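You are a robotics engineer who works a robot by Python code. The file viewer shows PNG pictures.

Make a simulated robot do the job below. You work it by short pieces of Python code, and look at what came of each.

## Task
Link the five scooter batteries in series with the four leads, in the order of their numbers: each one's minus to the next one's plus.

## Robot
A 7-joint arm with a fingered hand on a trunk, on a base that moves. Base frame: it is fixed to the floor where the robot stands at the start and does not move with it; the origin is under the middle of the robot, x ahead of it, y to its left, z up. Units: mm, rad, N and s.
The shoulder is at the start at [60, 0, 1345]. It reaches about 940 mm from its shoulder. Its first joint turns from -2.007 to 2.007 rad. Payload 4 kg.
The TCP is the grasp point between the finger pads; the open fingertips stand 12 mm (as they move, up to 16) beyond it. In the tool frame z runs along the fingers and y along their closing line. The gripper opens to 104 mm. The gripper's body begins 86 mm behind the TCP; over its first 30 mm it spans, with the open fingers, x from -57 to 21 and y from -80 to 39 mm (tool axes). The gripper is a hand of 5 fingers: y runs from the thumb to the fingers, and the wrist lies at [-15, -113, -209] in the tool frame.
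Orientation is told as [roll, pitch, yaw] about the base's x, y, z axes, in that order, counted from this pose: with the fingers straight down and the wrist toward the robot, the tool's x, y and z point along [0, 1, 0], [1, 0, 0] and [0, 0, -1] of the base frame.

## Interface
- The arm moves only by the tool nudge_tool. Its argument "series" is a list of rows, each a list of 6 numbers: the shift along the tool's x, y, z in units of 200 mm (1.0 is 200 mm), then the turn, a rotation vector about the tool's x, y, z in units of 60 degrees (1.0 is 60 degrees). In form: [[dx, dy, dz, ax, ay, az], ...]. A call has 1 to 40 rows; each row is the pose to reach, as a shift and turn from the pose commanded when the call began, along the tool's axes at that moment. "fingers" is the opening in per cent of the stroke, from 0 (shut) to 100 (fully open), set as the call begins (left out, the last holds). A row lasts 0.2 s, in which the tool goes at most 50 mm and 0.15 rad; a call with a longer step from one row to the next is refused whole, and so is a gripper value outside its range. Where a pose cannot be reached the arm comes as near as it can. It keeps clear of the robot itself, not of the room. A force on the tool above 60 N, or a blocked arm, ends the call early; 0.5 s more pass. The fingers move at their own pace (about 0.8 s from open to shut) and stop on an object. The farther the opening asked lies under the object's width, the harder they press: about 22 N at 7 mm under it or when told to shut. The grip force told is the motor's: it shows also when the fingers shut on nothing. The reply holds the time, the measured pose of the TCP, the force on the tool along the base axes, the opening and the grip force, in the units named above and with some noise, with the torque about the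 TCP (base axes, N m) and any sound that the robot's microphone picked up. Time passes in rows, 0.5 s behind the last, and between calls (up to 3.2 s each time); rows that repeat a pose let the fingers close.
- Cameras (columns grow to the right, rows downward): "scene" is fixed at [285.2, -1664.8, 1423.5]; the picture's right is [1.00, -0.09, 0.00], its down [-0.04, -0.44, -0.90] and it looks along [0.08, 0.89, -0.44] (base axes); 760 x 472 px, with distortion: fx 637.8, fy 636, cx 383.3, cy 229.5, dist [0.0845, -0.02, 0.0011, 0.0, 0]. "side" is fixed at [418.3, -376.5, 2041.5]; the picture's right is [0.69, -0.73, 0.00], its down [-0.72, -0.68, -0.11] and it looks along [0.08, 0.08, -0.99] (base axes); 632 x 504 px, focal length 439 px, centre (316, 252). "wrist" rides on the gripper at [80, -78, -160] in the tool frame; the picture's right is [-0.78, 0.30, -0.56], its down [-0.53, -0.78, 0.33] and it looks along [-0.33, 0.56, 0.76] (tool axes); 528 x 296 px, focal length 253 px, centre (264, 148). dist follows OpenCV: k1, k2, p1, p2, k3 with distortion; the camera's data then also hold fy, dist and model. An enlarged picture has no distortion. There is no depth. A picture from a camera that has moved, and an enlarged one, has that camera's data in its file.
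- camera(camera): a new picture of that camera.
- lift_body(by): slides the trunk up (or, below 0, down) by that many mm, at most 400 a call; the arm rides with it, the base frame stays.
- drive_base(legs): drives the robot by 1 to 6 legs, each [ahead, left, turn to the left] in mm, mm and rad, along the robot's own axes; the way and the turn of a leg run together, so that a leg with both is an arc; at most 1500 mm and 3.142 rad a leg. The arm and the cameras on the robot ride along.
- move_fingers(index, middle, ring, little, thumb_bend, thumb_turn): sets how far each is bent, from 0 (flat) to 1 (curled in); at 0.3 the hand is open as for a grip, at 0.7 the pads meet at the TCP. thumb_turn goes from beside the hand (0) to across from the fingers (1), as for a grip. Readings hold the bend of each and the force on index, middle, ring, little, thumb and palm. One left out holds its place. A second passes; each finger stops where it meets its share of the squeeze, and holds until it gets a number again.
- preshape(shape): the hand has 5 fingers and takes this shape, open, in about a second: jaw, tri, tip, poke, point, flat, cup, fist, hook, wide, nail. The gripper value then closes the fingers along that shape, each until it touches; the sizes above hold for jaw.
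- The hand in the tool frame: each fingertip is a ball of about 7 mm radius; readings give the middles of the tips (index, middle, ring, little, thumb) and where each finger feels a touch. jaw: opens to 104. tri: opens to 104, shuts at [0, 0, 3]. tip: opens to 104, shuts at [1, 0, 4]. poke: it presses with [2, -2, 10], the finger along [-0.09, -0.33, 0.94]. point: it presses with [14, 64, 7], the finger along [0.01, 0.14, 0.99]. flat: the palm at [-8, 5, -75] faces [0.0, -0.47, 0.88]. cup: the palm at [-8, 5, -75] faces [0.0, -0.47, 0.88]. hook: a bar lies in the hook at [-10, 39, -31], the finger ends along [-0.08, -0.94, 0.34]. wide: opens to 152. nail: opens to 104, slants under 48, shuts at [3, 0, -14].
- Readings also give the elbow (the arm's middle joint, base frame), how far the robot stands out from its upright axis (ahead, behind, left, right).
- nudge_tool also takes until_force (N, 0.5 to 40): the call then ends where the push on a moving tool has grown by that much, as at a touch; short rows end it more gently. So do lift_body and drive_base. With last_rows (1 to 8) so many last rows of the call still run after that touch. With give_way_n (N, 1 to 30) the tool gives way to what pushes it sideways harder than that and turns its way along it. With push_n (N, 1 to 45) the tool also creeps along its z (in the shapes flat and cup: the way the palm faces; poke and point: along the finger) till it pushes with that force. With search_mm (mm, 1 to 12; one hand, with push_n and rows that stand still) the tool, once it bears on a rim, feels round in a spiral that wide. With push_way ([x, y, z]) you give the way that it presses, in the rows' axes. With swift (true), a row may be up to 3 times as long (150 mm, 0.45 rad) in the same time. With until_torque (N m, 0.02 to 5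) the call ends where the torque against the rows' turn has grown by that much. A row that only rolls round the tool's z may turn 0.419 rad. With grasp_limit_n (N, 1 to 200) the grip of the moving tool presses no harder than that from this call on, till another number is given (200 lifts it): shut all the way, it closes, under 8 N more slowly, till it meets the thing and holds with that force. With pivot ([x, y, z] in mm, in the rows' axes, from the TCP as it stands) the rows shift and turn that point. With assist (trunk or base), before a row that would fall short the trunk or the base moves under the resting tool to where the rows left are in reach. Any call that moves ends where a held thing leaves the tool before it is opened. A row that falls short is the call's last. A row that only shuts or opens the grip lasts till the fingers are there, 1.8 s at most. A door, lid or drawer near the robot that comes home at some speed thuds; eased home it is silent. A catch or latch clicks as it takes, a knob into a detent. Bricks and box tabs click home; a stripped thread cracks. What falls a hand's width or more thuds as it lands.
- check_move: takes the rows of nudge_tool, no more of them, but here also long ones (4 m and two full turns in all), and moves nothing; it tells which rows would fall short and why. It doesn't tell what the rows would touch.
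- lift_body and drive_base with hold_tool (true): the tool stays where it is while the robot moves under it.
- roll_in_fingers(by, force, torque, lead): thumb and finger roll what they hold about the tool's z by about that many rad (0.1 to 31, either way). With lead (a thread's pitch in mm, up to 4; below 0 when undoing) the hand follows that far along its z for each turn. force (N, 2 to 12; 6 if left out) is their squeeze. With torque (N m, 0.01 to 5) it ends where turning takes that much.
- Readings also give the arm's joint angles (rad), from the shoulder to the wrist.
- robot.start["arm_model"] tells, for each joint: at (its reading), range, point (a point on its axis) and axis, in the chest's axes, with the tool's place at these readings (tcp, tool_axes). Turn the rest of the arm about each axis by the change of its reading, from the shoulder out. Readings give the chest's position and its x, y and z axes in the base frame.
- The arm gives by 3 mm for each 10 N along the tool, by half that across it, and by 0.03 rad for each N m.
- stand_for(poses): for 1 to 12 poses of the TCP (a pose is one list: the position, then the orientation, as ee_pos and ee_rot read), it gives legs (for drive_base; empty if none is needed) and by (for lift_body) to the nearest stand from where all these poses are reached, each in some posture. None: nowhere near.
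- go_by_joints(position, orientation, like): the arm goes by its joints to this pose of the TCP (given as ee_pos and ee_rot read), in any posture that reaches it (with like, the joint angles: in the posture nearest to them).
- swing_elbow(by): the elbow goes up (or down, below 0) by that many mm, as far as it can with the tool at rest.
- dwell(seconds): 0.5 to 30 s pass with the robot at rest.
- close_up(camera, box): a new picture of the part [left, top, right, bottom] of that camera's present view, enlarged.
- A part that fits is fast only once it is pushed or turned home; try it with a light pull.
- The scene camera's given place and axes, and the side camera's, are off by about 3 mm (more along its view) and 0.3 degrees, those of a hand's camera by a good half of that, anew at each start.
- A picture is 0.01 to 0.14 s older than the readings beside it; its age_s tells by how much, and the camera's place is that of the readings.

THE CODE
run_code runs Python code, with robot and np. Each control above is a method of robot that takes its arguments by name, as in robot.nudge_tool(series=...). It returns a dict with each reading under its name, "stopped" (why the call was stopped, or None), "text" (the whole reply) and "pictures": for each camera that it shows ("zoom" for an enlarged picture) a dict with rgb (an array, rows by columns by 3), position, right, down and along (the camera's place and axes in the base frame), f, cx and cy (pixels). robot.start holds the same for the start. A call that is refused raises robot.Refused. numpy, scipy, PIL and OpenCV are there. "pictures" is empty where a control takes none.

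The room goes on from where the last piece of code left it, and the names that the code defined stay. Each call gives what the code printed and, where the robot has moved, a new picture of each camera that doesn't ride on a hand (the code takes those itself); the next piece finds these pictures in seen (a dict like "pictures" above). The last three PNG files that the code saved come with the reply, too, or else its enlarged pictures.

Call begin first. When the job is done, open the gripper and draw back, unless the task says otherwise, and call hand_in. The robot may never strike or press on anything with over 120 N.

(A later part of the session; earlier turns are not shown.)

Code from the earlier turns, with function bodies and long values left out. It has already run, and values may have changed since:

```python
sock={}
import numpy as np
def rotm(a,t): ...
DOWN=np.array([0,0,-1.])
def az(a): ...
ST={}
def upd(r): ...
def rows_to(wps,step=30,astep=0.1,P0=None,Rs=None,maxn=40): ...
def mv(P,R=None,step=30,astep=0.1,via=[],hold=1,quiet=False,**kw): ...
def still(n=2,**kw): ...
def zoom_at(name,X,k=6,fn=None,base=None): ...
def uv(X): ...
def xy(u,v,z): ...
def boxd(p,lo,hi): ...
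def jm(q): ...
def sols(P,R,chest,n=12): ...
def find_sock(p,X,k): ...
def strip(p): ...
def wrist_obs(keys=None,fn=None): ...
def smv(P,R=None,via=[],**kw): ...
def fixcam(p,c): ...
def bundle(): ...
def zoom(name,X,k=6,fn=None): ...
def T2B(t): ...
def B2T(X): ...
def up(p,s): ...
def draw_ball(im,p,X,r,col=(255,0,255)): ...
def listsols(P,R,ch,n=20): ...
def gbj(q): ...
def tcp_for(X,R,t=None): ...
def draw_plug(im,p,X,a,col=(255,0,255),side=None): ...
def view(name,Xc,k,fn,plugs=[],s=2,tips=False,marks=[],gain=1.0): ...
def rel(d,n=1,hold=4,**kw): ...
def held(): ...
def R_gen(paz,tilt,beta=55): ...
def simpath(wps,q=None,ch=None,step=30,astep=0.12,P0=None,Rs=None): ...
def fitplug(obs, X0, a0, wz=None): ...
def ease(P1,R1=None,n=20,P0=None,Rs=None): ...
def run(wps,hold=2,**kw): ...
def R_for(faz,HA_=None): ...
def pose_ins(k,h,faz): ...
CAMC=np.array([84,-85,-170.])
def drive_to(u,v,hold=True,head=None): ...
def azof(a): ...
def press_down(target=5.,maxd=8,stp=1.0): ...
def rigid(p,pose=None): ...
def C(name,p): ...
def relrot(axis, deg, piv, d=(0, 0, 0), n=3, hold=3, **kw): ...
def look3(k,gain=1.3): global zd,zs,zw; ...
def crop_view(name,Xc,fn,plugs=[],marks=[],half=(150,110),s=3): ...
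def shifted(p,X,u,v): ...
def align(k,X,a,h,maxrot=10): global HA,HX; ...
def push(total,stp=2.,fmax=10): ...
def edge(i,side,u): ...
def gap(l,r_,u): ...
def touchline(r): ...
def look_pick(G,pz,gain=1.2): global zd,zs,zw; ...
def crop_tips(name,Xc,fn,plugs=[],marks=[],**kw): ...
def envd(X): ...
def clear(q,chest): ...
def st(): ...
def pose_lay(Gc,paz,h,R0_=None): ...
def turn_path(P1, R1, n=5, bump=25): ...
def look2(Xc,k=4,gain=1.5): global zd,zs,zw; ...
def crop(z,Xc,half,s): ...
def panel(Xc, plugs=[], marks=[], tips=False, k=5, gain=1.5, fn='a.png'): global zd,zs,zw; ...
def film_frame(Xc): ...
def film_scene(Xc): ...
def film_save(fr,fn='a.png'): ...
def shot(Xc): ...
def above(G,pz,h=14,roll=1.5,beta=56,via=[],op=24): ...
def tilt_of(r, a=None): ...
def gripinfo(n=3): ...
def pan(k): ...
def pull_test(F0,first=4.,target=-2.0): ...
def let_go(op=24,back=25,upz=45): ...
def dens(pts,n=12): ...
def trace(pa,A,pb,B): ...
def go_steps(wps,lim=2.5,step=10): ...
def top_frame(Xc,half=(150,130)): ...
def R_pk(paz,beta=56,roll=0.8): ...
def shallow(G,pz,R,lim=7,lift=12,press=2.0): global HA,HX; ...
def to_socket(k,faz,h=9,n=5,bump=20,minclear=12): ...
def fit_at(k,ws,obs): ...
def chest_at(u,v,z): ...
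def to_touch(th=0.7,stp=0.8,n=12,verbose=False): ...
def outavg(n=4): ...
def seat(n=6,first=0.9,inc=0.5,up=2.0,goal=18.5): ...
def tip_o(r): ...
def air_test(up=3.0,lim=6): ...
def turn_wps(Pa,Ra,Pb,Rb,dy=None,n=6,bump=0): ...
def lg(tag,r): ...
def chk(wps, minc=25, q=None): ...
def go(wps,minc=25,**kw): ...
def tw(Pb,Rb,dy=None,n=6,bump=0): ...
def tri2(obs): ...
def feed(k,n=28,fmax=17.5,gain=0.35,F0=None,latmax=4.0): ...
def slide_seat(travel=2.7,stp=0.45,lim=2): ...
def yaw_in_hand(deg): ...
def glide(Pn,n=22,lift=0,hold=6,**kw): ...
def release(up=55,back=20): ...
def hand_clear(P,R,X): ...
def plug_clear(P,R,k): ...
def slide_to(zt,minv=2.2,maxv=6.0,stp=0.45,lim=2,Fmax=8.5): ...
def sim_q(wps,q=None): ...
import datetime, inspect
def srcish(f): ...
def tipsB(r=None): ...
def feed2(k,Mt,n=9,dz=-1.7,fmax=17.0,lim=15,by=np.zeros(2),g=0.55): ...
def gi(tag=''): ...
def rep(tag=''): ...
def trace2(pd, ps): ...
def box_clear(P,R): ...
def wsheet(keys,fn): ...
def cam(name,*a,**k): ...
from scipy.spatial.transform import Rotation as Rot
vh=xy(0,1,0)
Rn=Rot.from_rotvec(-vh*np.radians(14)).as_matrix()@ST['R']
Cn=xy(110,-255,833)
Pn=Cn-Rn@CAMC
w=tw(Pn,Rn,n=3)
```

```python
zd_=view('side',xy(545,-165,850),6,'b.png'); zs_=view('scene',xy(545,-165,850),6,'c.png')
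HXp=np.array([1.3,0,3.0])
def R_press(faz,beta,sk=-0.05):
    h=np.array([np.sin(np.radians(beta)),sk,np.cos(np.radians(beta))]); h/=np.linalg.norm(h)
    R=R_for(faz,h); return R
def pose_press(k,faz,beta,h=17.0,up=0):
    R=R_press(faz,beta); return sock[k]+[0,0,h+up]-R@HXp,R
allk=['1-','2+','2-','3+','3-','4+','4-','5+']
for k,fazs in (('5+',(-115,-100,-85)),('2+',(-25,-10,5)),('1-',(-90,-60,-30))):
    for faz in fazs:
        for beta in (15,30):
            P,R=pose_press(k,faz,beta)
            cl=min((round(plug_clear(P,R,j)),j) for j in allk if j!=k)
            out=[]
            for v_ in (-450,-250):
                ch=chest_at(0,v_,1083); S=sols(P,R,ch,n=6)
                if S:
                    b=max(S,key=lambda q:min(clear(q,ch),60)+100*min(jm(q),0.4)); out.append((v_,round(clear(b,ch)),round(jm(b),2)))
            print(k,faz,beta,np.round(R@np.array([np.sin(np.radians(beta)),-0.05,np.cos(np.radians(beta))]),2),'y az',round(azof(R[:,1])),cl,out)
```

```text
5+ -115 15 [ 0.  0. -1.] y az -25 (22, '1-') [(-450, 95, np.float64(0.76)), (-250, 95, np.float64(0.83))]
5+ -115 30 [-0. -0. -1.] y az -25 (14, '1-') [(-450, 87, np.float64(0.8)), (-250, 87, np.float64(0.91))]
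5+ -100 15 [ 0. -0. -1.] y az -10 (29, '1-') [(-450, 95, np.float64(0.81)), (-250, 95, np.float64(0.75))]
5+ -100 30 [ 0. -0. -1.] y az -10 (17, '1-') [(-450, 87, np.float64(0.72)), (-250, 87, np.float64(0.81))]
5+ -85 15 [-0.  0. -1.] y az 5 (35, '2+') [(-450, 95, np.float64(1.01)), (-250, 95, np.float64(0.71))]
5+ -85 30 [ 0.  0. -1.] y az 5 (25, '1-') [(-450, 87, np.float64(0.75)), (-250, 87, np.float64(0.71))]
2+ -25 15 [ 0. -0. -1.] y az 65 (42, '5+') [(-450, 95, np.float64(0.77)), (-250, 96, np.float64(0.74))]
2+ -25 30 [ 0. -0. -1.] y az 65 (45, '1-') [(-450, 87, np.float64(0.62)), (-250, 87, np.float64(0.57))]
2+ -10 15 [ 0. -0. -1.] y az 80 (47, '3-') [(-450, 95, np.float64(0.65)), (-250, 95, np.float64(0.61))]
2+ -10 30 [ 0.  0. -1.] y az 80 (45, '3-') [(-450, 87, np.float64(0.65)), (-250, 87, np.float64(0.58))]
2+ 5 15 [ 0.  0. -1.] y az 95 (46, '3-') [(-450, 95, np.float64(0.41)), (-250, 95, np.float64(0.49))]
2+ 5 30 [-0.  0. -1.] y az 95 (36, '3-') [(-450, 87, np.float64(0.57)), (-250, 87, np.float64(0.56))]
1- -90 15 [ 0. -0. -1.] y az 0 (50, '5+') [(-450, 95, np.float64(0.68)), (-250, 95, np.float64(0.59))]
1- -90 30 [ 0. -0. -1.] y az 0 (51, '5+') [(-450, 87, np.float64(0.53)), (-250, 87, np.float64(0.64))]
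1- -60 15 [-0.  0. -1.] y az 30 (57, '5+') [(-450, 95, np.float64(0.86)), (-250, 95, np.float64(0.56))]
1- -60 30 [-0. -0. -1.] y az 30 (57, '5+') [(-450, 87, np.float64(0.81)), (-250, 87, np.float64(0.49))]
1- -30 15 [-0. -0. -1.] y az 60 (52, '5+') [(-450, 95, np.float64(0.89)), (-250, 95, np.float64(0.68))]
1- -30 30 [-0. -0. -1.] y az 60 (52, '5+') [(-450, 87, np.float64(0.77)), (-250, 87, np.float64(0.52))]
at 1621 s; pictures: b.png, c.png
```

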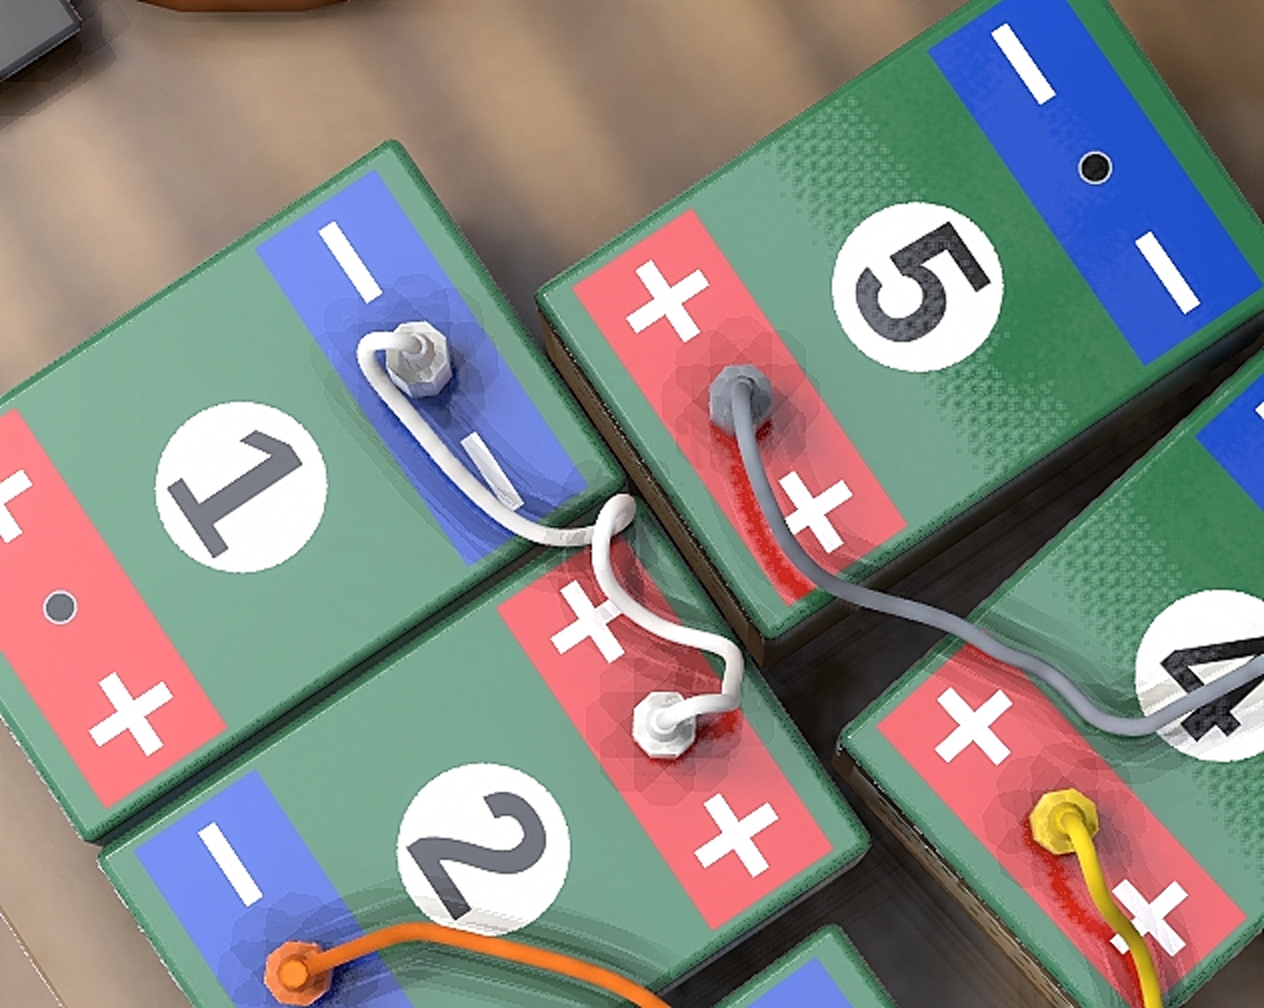

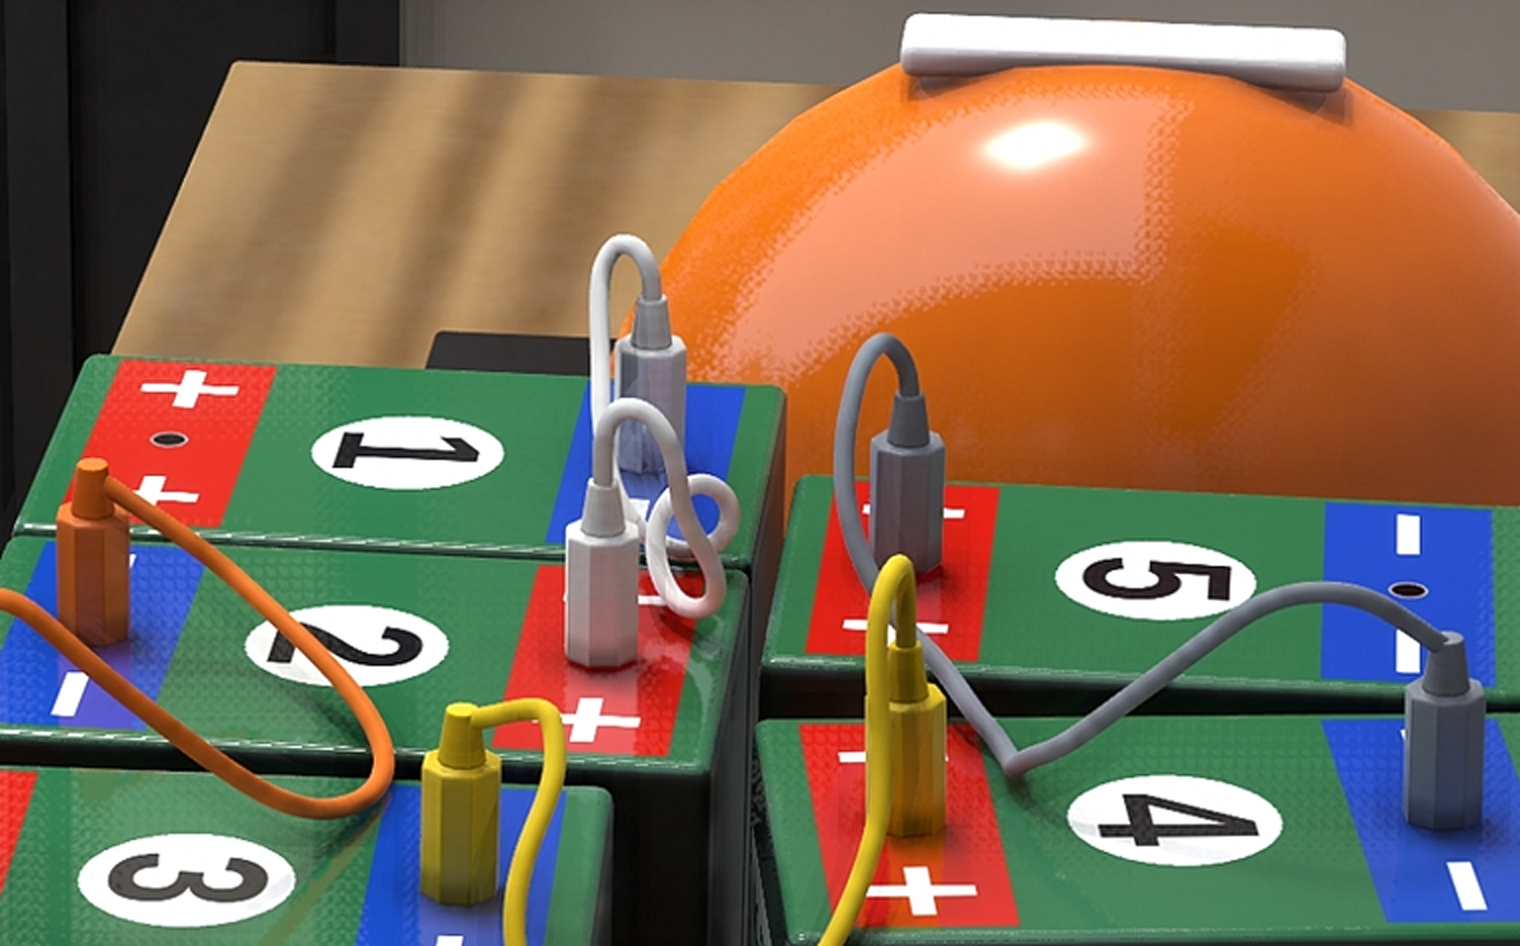

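```python
r=upd(robot.lift_body(by=float(1083-ST['chest'][2])))
P5,R5=pose_press('5+',-93,15)
w=tw(xy(380,-400,1000),R5,n=8,bump=20); print(sim_q(w))
r=go(w,fingers=30,grasp_limit_n=200)
r=upd(robot.swing_elbow(by=120)); print(ST['q'])
r=drive_to(0,-400,hold=False); print(uv(ST['P']))
w=[(P5+[0,0,130],R5),(P5+[0,0,60],R5)]; print(sim_q(w+[(P5,R5)]))
r=go(w)
Xv=sock['5+']+[0,0,12.7+2]
panel(sock['5+']+[0,0,45],[(Xv,DOWN)],tips=True,k=3)
```

```text
(True, 193, np.float64(0.02), array([-1.49,  0.64, -1.39,  2.05,  0.49,  0.37, -0.08]))
chk True 193 [-1.49  0.64 -1.39  2.05  0.49  0.37 -0.08]
go 1000.7 Fz 0.09 ff 0.1 0.0 mot 0.0 gap 32.0 None None 
[-1.08  0.29 -0.77  2.05 -0.74  0.42  0.99]
pos [410.7, -296.4, 999.9] rot [-0.258, -0.048, -0.053] F [-0.2, 0.1, 0.1] gap 32.0 ff 0.1 stop None
[-90.4, -388.3, 0.002] [-1.08  0.29 -0.77  2.05 -0.74  0.41  0.99] [19.4, -297.3, 1418.0]
[ 465.16 -200.16  999.9 ]
(True, 95, np.float64(0.13), array([-0.8 ,  0.91, -0.63,  1.7 , -0.47,  0.13,  0.94]))
chk True 118 [-0.76  0.75 -0.58  1.7  -0.49  0.25  0.85]
go 908.1 Fz -0.16 ff 0.0 0.2 mot 0.0 gap 32.0 None None
at 1633 s; pictures: scene, side, a.png
```

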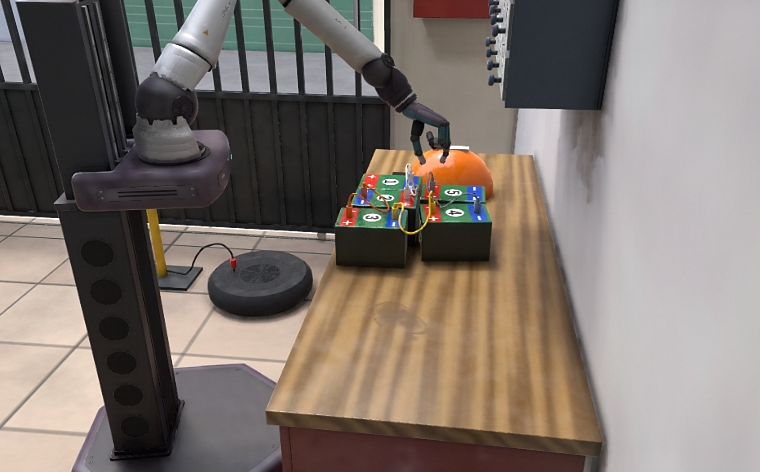

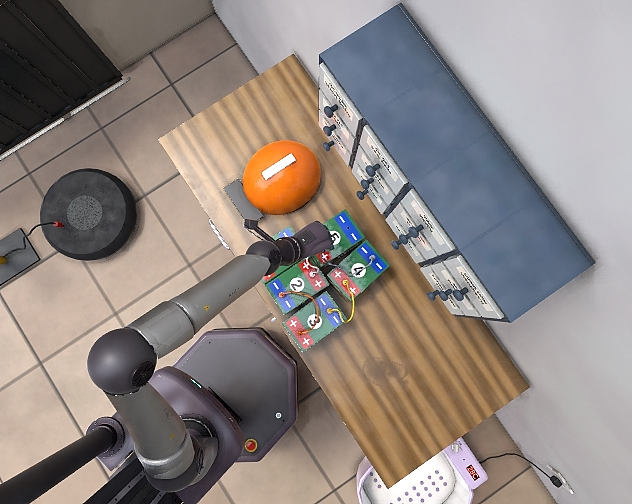

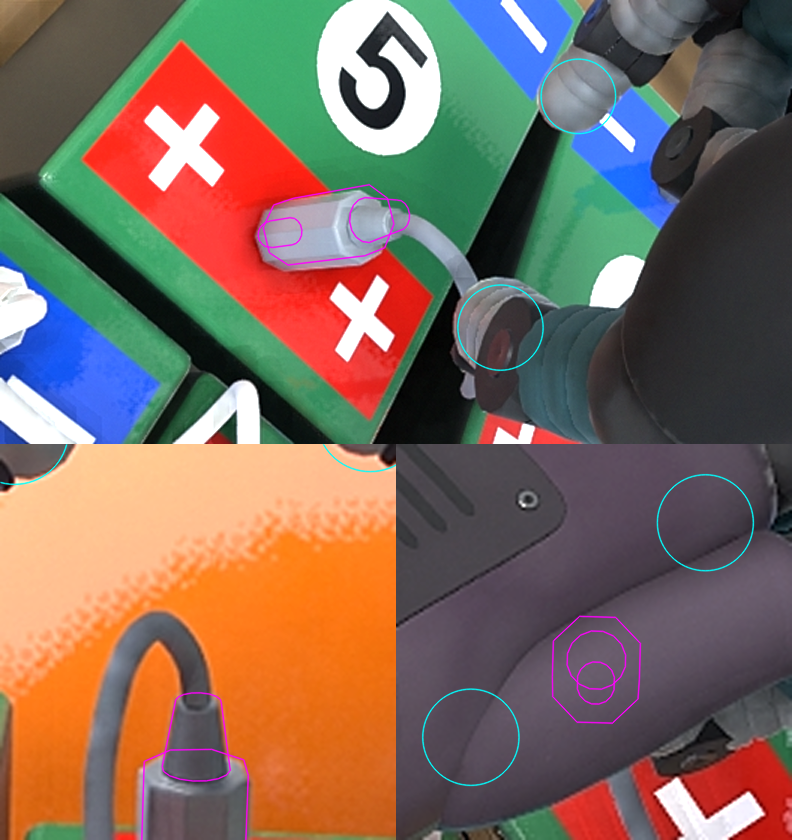

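```python
F0=np.array(still(3)['mean force']); RK='5+'
r=go([(P5+[0,0,1],R5)],step=6,until_force=4); rep(); print(ST['P']-P5,r['stopped'])
panel(sock['5+']+[0,0,22],[(Xv,DOWN)],tips=True,k=4)
```

```text
chk True 96 [-0.8   0.9  -0.63  1.71 -0.48  0.13  0.94]
go 850.3 Fz 0.05 ff 0.0 0.1 mot 0.1 gap 32.0 None None 
 P [ 527.5 -279.2  850.3] F [-0.3 -0.  -0.1] ff 0.0 0.1 mot 0.1 M-s [ 0.4 -1.8 17.9] i-t [46.2 -3.1  1.4] line 1.7
[ 1.13 -0.84  1.33] None
at 1636 s; pictures: scene, side, a.png
```

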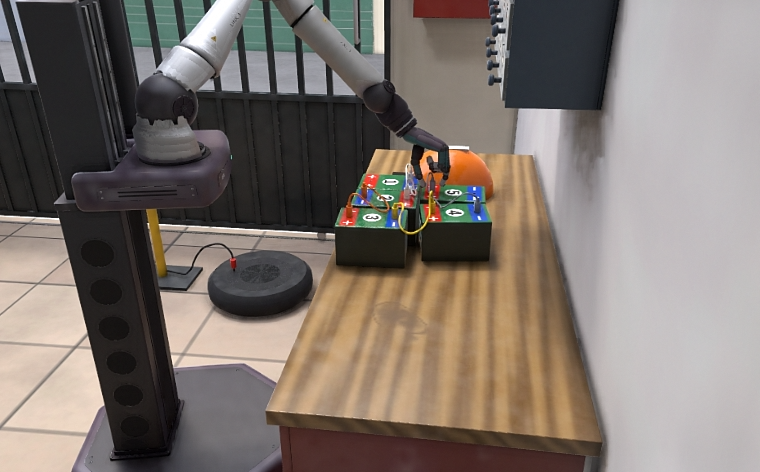

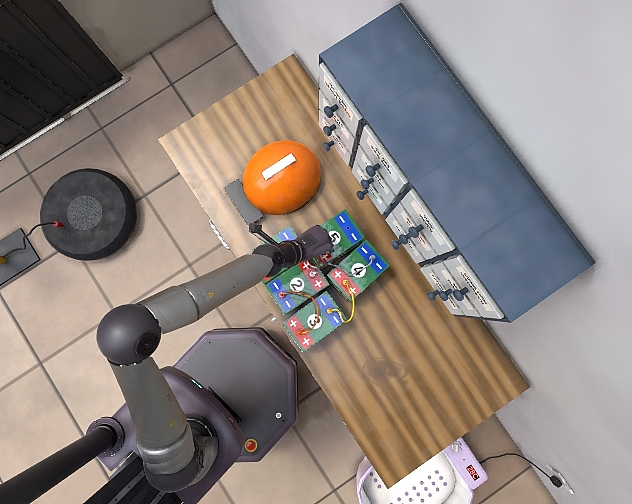

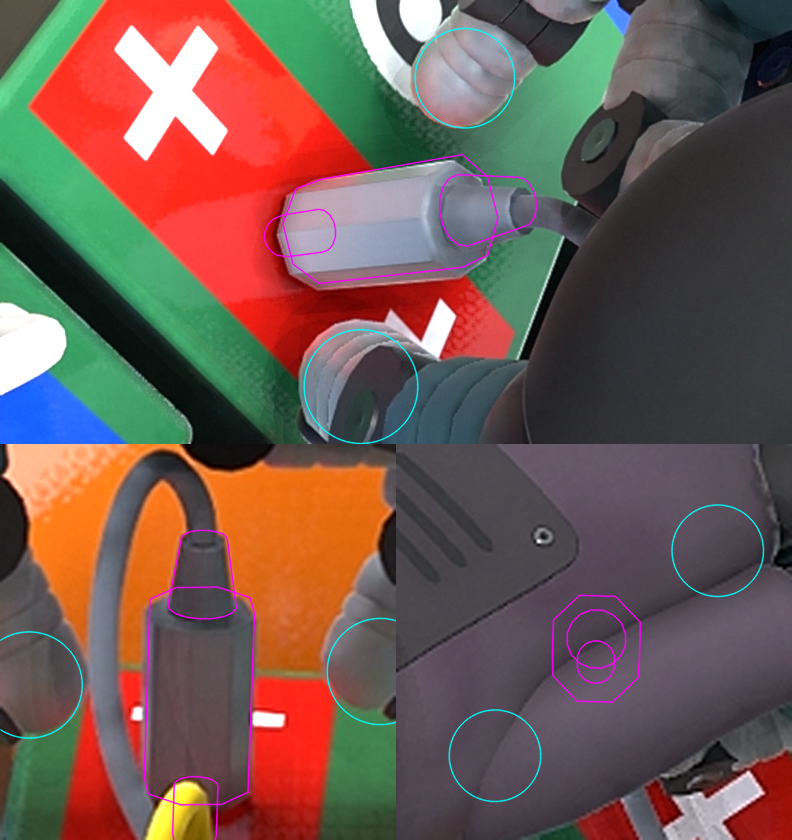

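```python
r=rel([-0.7,1.2,0],hold=2)
r=still(7,fingers=0,grasp_limit_n=16); rep('shut')
def press_home(k,fmax=14.5,n=12,dz=-1.0):
    for i in range(n):
        F=np.array(ST['r']['mean force'])-F0
        d=np.clip(F[:2]*0.15,-0.3,0.3)*(np.abs(F[:2])>1.0)
        r=rel([d[0],d[1],dz],hold=2); rep(i)
        F=np.array(r['mean force'])-F0
        snd=[l for l in r['text'].split('\n') if 'heard' in l.lower()]
        if snd: print(snd)
        if F[2]>fmax or np.hypot(F[0],F[1])>6 or r['stopped']: break
press_home('5+')
panel(sock['5+']+[0,0,18],[(sock['5+']+[0,0,12.7],DOWN)],tips=True,k=4)
```

```text
shut P [ 526.7 -272.6  851. ] F [-1.3  1.2 -0. ] ff 0.1 0.0 mot 16.0 M-s [-5.4  4.7 20.7] i-t [ 5.8  6.3 -0.5] line -3.6
0 P [ 525.9 -271.7  850.2] F [-2.   1.3  1.1] ff 0.0 0.0 mot 15.9 M-s [-6.2  6.2 19.6] i-t [ 5.8  7.5 -1.1] line -6.4
1 P [ 526.7 -272.6  849.7] F [-1.7  1.4  1.7] ff 0.0 0.1 mot 15.4 M-s [-4.4  4.8 19.3] i-t [ 3.8  8.5 -1.3] line -8.0
2 P [ 526.6 -272.5  849.6] F [-2.1  1.7  2. ] ff 0.0 0.0 mot 16.0 M-s [-4.5  4.9 19.2] i-t [ 3.8  8.5 -1.3] line -8.0
3 P [ 524.3 -272.1  848.8] F [-1.7  1.3  1.3] ff 0.0 0.0 mot 16.2 M-s [-6.8  5.3 18.4] i-t [ 3.8  8.5 -1.3] line -8.0
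4 P [ 525.2 -271.6  846.8] F [-2.2  2.4  2.2] ff 0.1 0.0 mot 16.1 M-s [-7.   5.1 16.6] i-t [ 5.7  7.7 -0.7] line -4.2
5 P [ 524.  -270.4  846.7] F [-2.1  1.4  2. ] ff 0.0 0.1 mot 15.6 M-s [-7.8  6.  16.6] i-t [ 5.   8.3 -1.1] line -6.5
6 P [ 524.2 -271.9  845.9] F [-1.4  1.3  1.9] ff 0.0 0.0 mot 16.2 M-s [-7.6  4.5 15.8] i-t [ 5.   8.3 -1.1] line -6.5
7 P [ 523.7 -270.1  843.9] F [-2.2  1.6  2.1] ff 0.1 0.0 mot 15.9 M-s [-8.1  6.3 13.8] i-t [ 5.   8.3 -1.1] line -6.5
8 P [ 524.  -270.3  843.9] F [-2.4  1.6  1.7] ff 0.0 0.1 mot 16.1 M-s [-7.8  6.1 13.8] i-t [ 5.   8.3 -1.1] line -6.5
9 P [ 522.9 -270.4  842.8] F [-1.4  1.6  2.4] ff 0.0 0.1 mot 16.0 M-s [-8.9  6.  12.7] i-t [ 5.   8.3 -1.1] line -6.5
10 P [ 523.3 -271.   840.5] F [-1.4  1.4  1.6] ff 0.0 0.0 mot 16.3 M-s [-8.5  5.4 10.4] i-t [ 5.   8.3 -1.1] line -6.5
11 P [ 523.5 -271.   840.4] F [-2.9  1.8  1.8] ff 0.0 0.0 mot 16.1 M-s [-8.3  5.4 10.3] i-t [ 5.   8.3 -1.1] line -6.5
at 1649 s; pictures: scene, side, a.png
```

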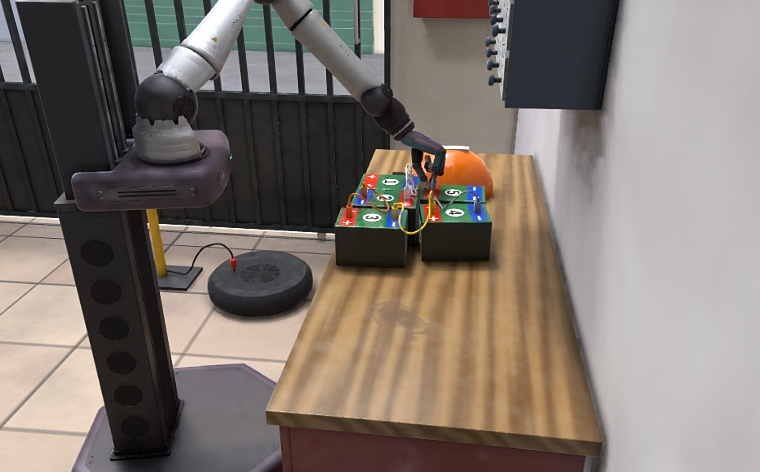

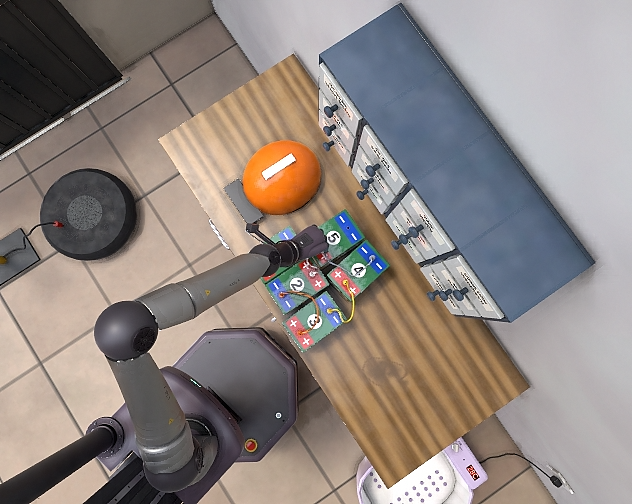

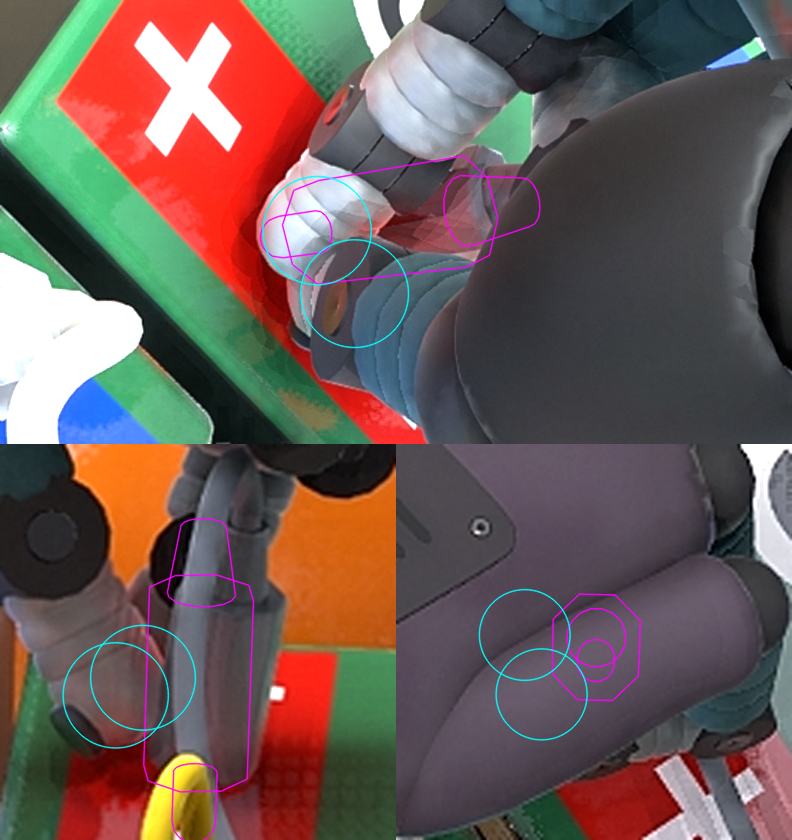

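```python
r=rel([-2.5,5.0,0],n=2,hold=3); rep('away')
r=rel([-1.0,5.0,1],n=2,hold=3); rep('away')
r=rel([0,6.0,20],n=3,hold=3); rep('up')
r=rel([0,4.0,30],n=3,hold=3); rep('up')
panel(sock['5+']+[0,0,18],[(sock['5+']+[0,0,12.7],DOWN)],tips=True,k=4)
```

```text
away P [ 519.7 -267.   840. ] F [-1.  -0.6  0.9] ff 0.1 0.0 mot 15.8 M-s [-12.1   9.4   9.9] i-t [ 5.   8.3 -1.1] line -6.5
away P [ 520.3 -263.1  839.7] F [ 0.  -0.6 -0. ] ff 0.0 0.0 mot 16.1 M-s [-11.5  13.3   9.6] i-t [ 5.   8.3 -1.1] line -6.5
up P [ 519.  -256.5  859.9] F [ 0.2 -0.3  0.1] ff 0.0 0.0 mot 15.9 M-s [-12.8  19.9  29.8] i-t [ 5.   8.3 -1.1] line -6.5
up P [ 521.1 -253.1  890.6] F [-0.2 -0.6 -0.3] ff 0.1 0.0 mot 16.1 M-s [-10.7  23.3  60.5] i-t [ 5.   8.3 -1.1] line -6.5
at 1654 s; pictures: scene, side, a.png
```

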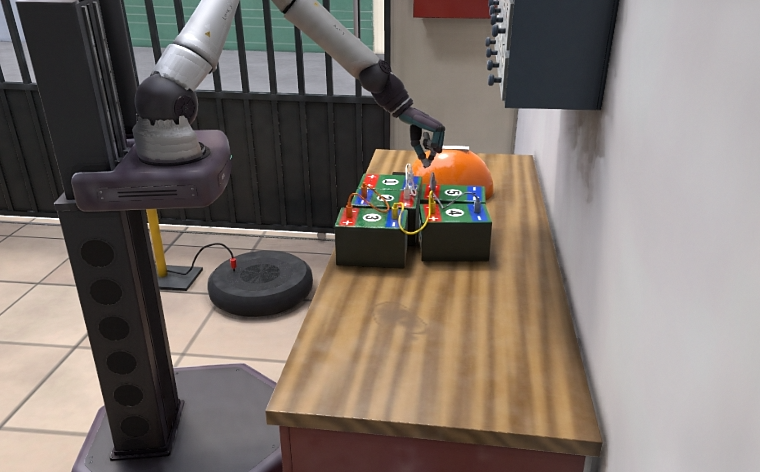

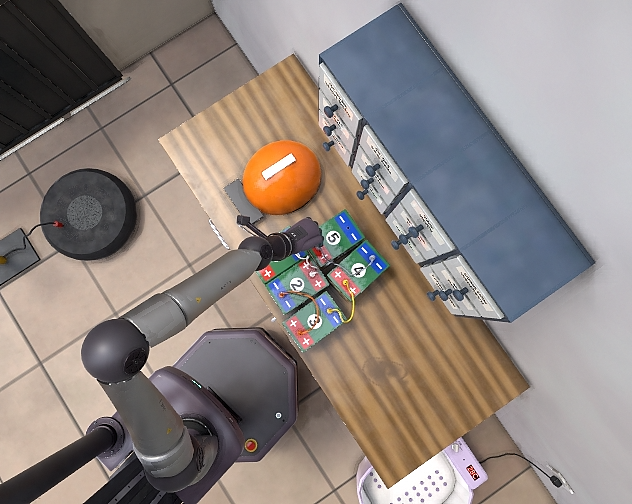

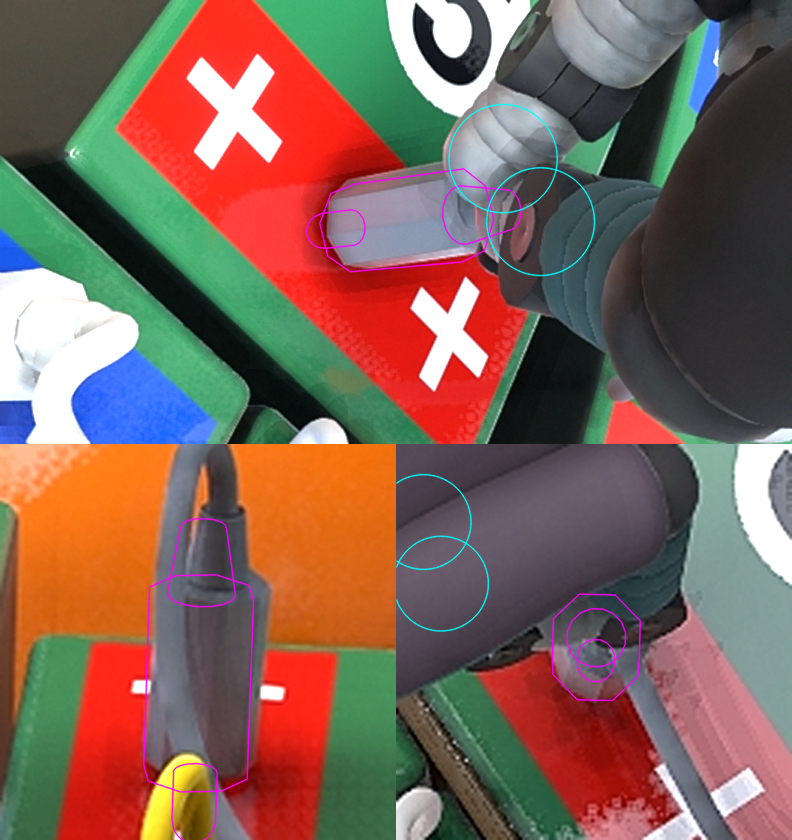

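```python
r=rel([0,0,45],n=3,fingers=30)
r=upd(robot.preshape(shape='tri')); print(r['fingertips'],r['finger_gap'])
for f_ in (32,14):
    r=still(5,fingers=f_,grasp_limit_n=14); print(f_,r['fingertips'],r['finger_gap'],r['bend'])
r=still(5,fingers=32)
zs_=view('scene',ST['P']+[0,0,20],5,'b.png',gain=1.5)
zw_=view('wrist',ST['P'],1.5,'c.png',gain=1.3)
```

```text
[[7.6, 55.9, 4.4], [-9.2, 54.3, 5.0], [-24.9, -6.8, -56.7], [-35.7, -7.5, -63.0], [-0.7, -60.0, 2.3]] 100.1
32 [[9.0, 22.5, 4.3], [-8.7, 24.0, 3.5], [-24.9, -6.8, -56.7], [-35.2, -8.3, -61.5], [-0.3, -24.4, 3.3]] 34.7 [0.58, 0.57, 0.95, 0.96, 0.56, 1.0]
14 [[8.2, 13.8, 3.8], [-9.5, 13.6, 4.3], [-25.6, -7.0, -55.0], [-36.4, -8.0, -61.8], [-0.3, -15.6, 2.3]] 16.1 [0.64, 0.65, 0.95, 0.96, 0.64, 1.0]
at 1662 s; pictures: scene, side, b.png, c.png
```

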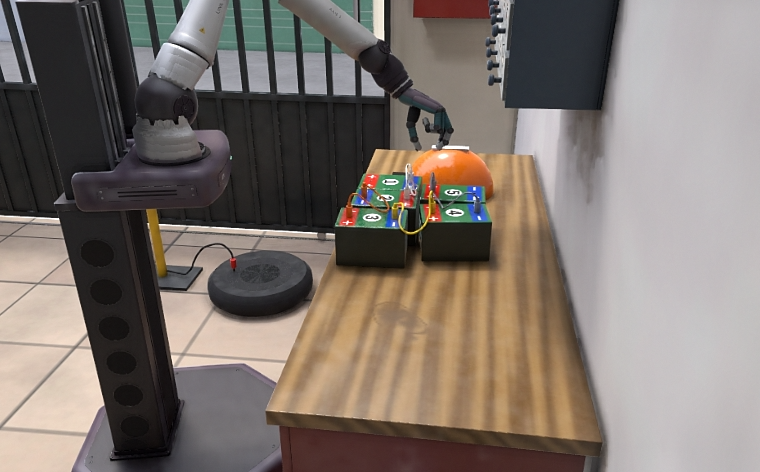

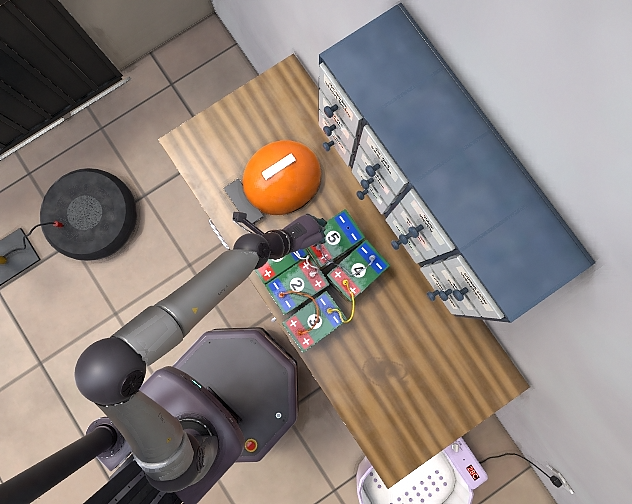

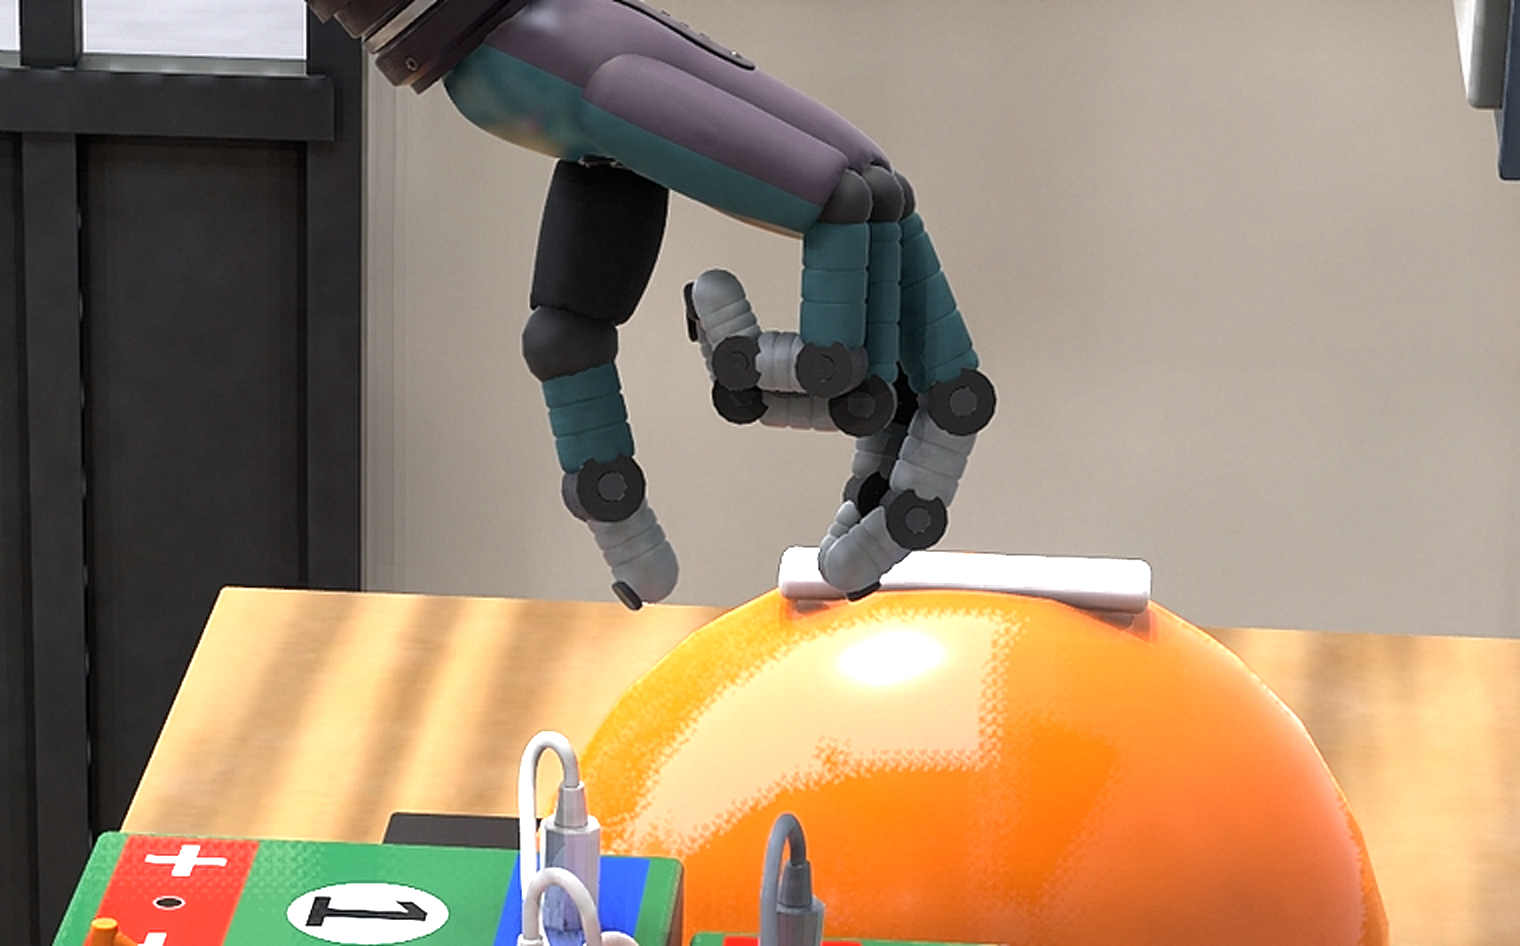

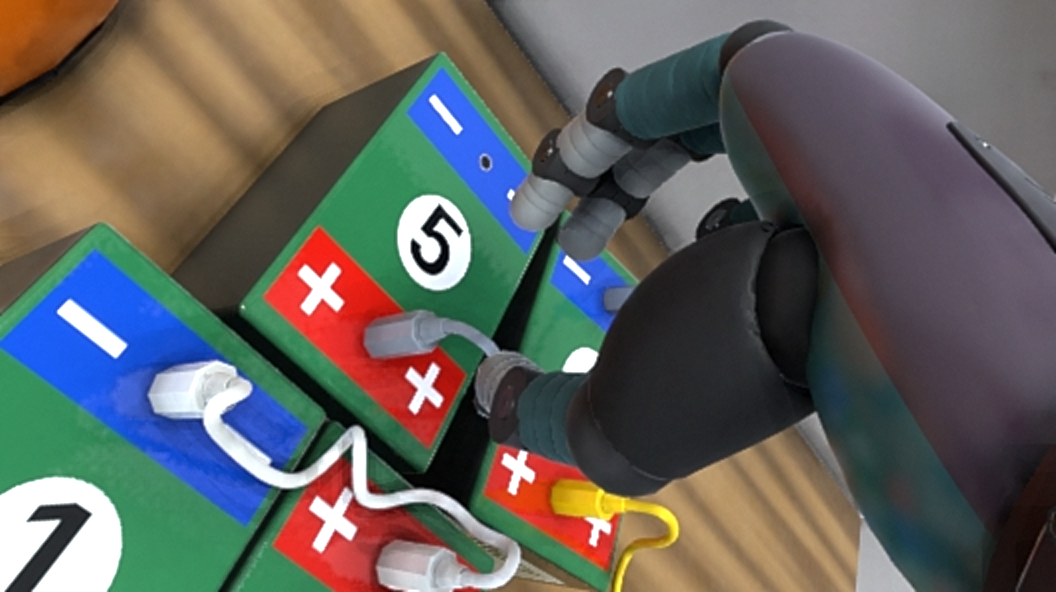

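```python
HXt=np.array([-0.3,0.5,3.3])
def pose_tri(k,yaz,h=17.5,lean=4):
    y=az(yaz); z=DOWN.copy(); x=np.cross(y,z); R=np.c_[x,y,z]
    R=Rot.from_rotvec(y*np.radians(lean)).as_matrix()@R
    if (R@np.array([1.,0,0]))[2]>0: R=Rot.from_rotvec(-y*np.radians(2*lean)).as_matrix()@R
    return sock[k]+[0,0,h]-R@HXt,R
def rep3(tag=''):
    r=ST['r']; T=[T2B(r['fingertips'][i]) for i in (0,1,4)]; M=(T[0]+T[1])/4+T[2]/2
    print(tag,'P',np.round(ST['P'],1),'F',np.round(np.array(r.get('mean force',r['contact_force']))-F0,1),'ff',r['finger forces'],'mot',r['finger_force'],'M-s',np.round(M-sock[RK],1),[r['fingertips'][i] for i in (0,1,4)],[l for l in r['text'].split('\n') if 'heard' in l.lower()])
P5,R5=pose_tri('5+',-5); print(np.round(R5,2),[(j,round(plug_clear(P5,R5,j))) for j in allk if j!='5+'])
w=tw(P5+[0,0,70],R5,n=3); r=go(w,fingers=28)
F0=np.array(still(3)['mean force'])
r=go([(P5,R5)],step=6,until_force=4); rep3(); print(ST['P']-P5,r['stopped'])
def panel3(k,gap_=0):
    T=[T2B(ST['r']['fingertips'][i]) for i in (0,1,4)]
    panel(sock[k]+[0,0,20],[(sock[k]+[0,0,12.7+gap_],DOWN)],tips=True,k=4,marks=T)
panel3('5+',2)
```

```text
[[ 0.09  1.   -0.01]
 [ 0.99 -0.09 -0.07]
 [-0.07  0.   -1.  ]] [('1-', 38), ('2+', 39), ('2-', 105), ('3+', 188), ('3-', 145), ('4+', 104), ('4-', 121)]
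chk True 134 [-0.52  0.64 -0.34  1.71 -0.34  0.24  0.67]
go 920.6 Fz -0.21 ff 0.1 0.0 mot 0.1 gap 27.4 None None 
chk True 99 [-0.56  0.81 -0.41  1.72 -0.33  0.09  0.74]
go 850.3 Fz 0.14 ff 0.0 0.1 mot 0.1 gap 27.6 None None 
 P [ 525.1 -278.5  850.3] F [-0.1  0.1  0.3] ff [0.0, 0.0, 0.0, 0.0, 0.1, 0.1] mot 0.1 M-s [-1.7 -0.6 17.8] [[8.6, 22.5, 3.9], [-8.7, 21.2, 4.1], [0.5, -22.3, 3.5]] []
[-1.   -1.18  0.79] None
at 1667 s; pictures: scene, side, a.png
```

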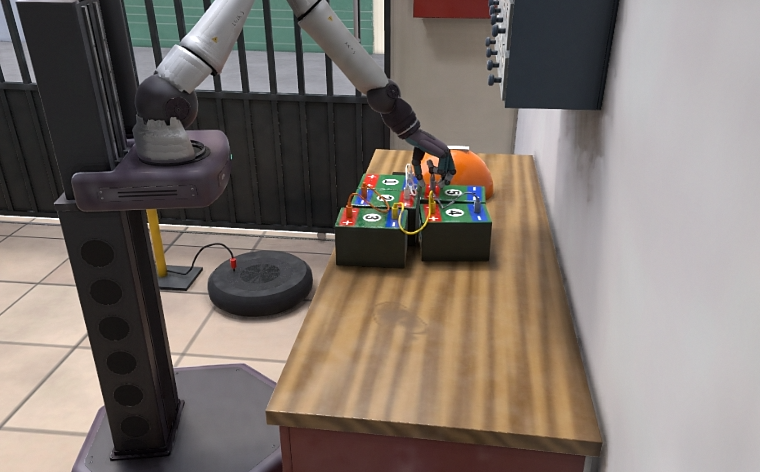

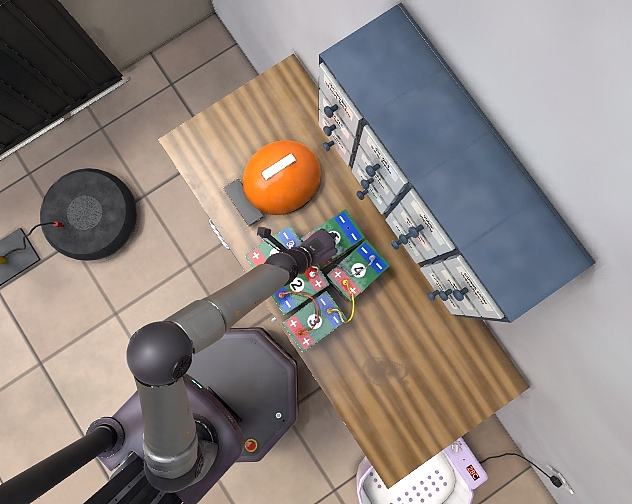

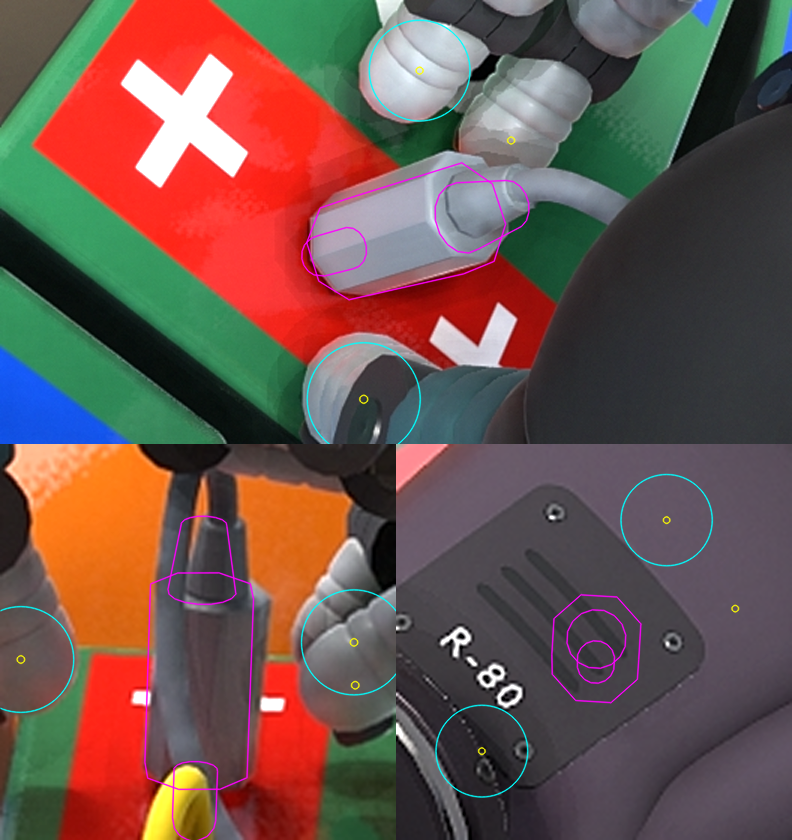

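```python
r=rel([0.5,0,0],hold=2)
r=still(7,fingers=0,grasp_limit_n=4); rep3('4')
ff=r['finger forces']
if min(ff[0],ff[1],ff[4])>0.4:
    r=still(4,fingers=0,grasp_limit_n=8); rep3('8')
    r=still(4,fingers=0,grasp_limit_n=13); rep3('13')
panel3('5+',2)
```

```text
4 P [ 526.2 -278.7  848.9] F [ 0.3 -0.1  0.3] ff [2.5, 1.7, 0.1, 0.0, 2.9, 0.1] mot 3.8 M-s [-1.2 -0.9 16. ] [[9.3, 9.7, 4.8], [-8.3, 11.8, 4.5], [-0.2, -12.4, 3.7]] []
8 P [ 526.1 -278.9  848.7] F [0.4 0.1 0.3] ff [4.0, 4.5, 0.0, 0.0, 7.2, 0.0] mot 7.6 M-s [-0.7 -0.8 17.1] [[8.7, 8.7, 3.8], [-7.4, 11.1, 2.3], [0.1, -10.4, 2.6]] []
13 P [ 525.9 -278.5  848.9] F [ 0.1  0.4 -0.2] ff [7.8, 6.1, 0.0, 0.0, 11.6, 0.0] mot 13.2 M-s [-1.  -0.7 16.9] [[8.7, 8.7, 3.8], [-8.6, 10.9, 4.0], [0.1, -10.4, 2.6]] []
at 1673 s; pictures: scene, side, a.png
```

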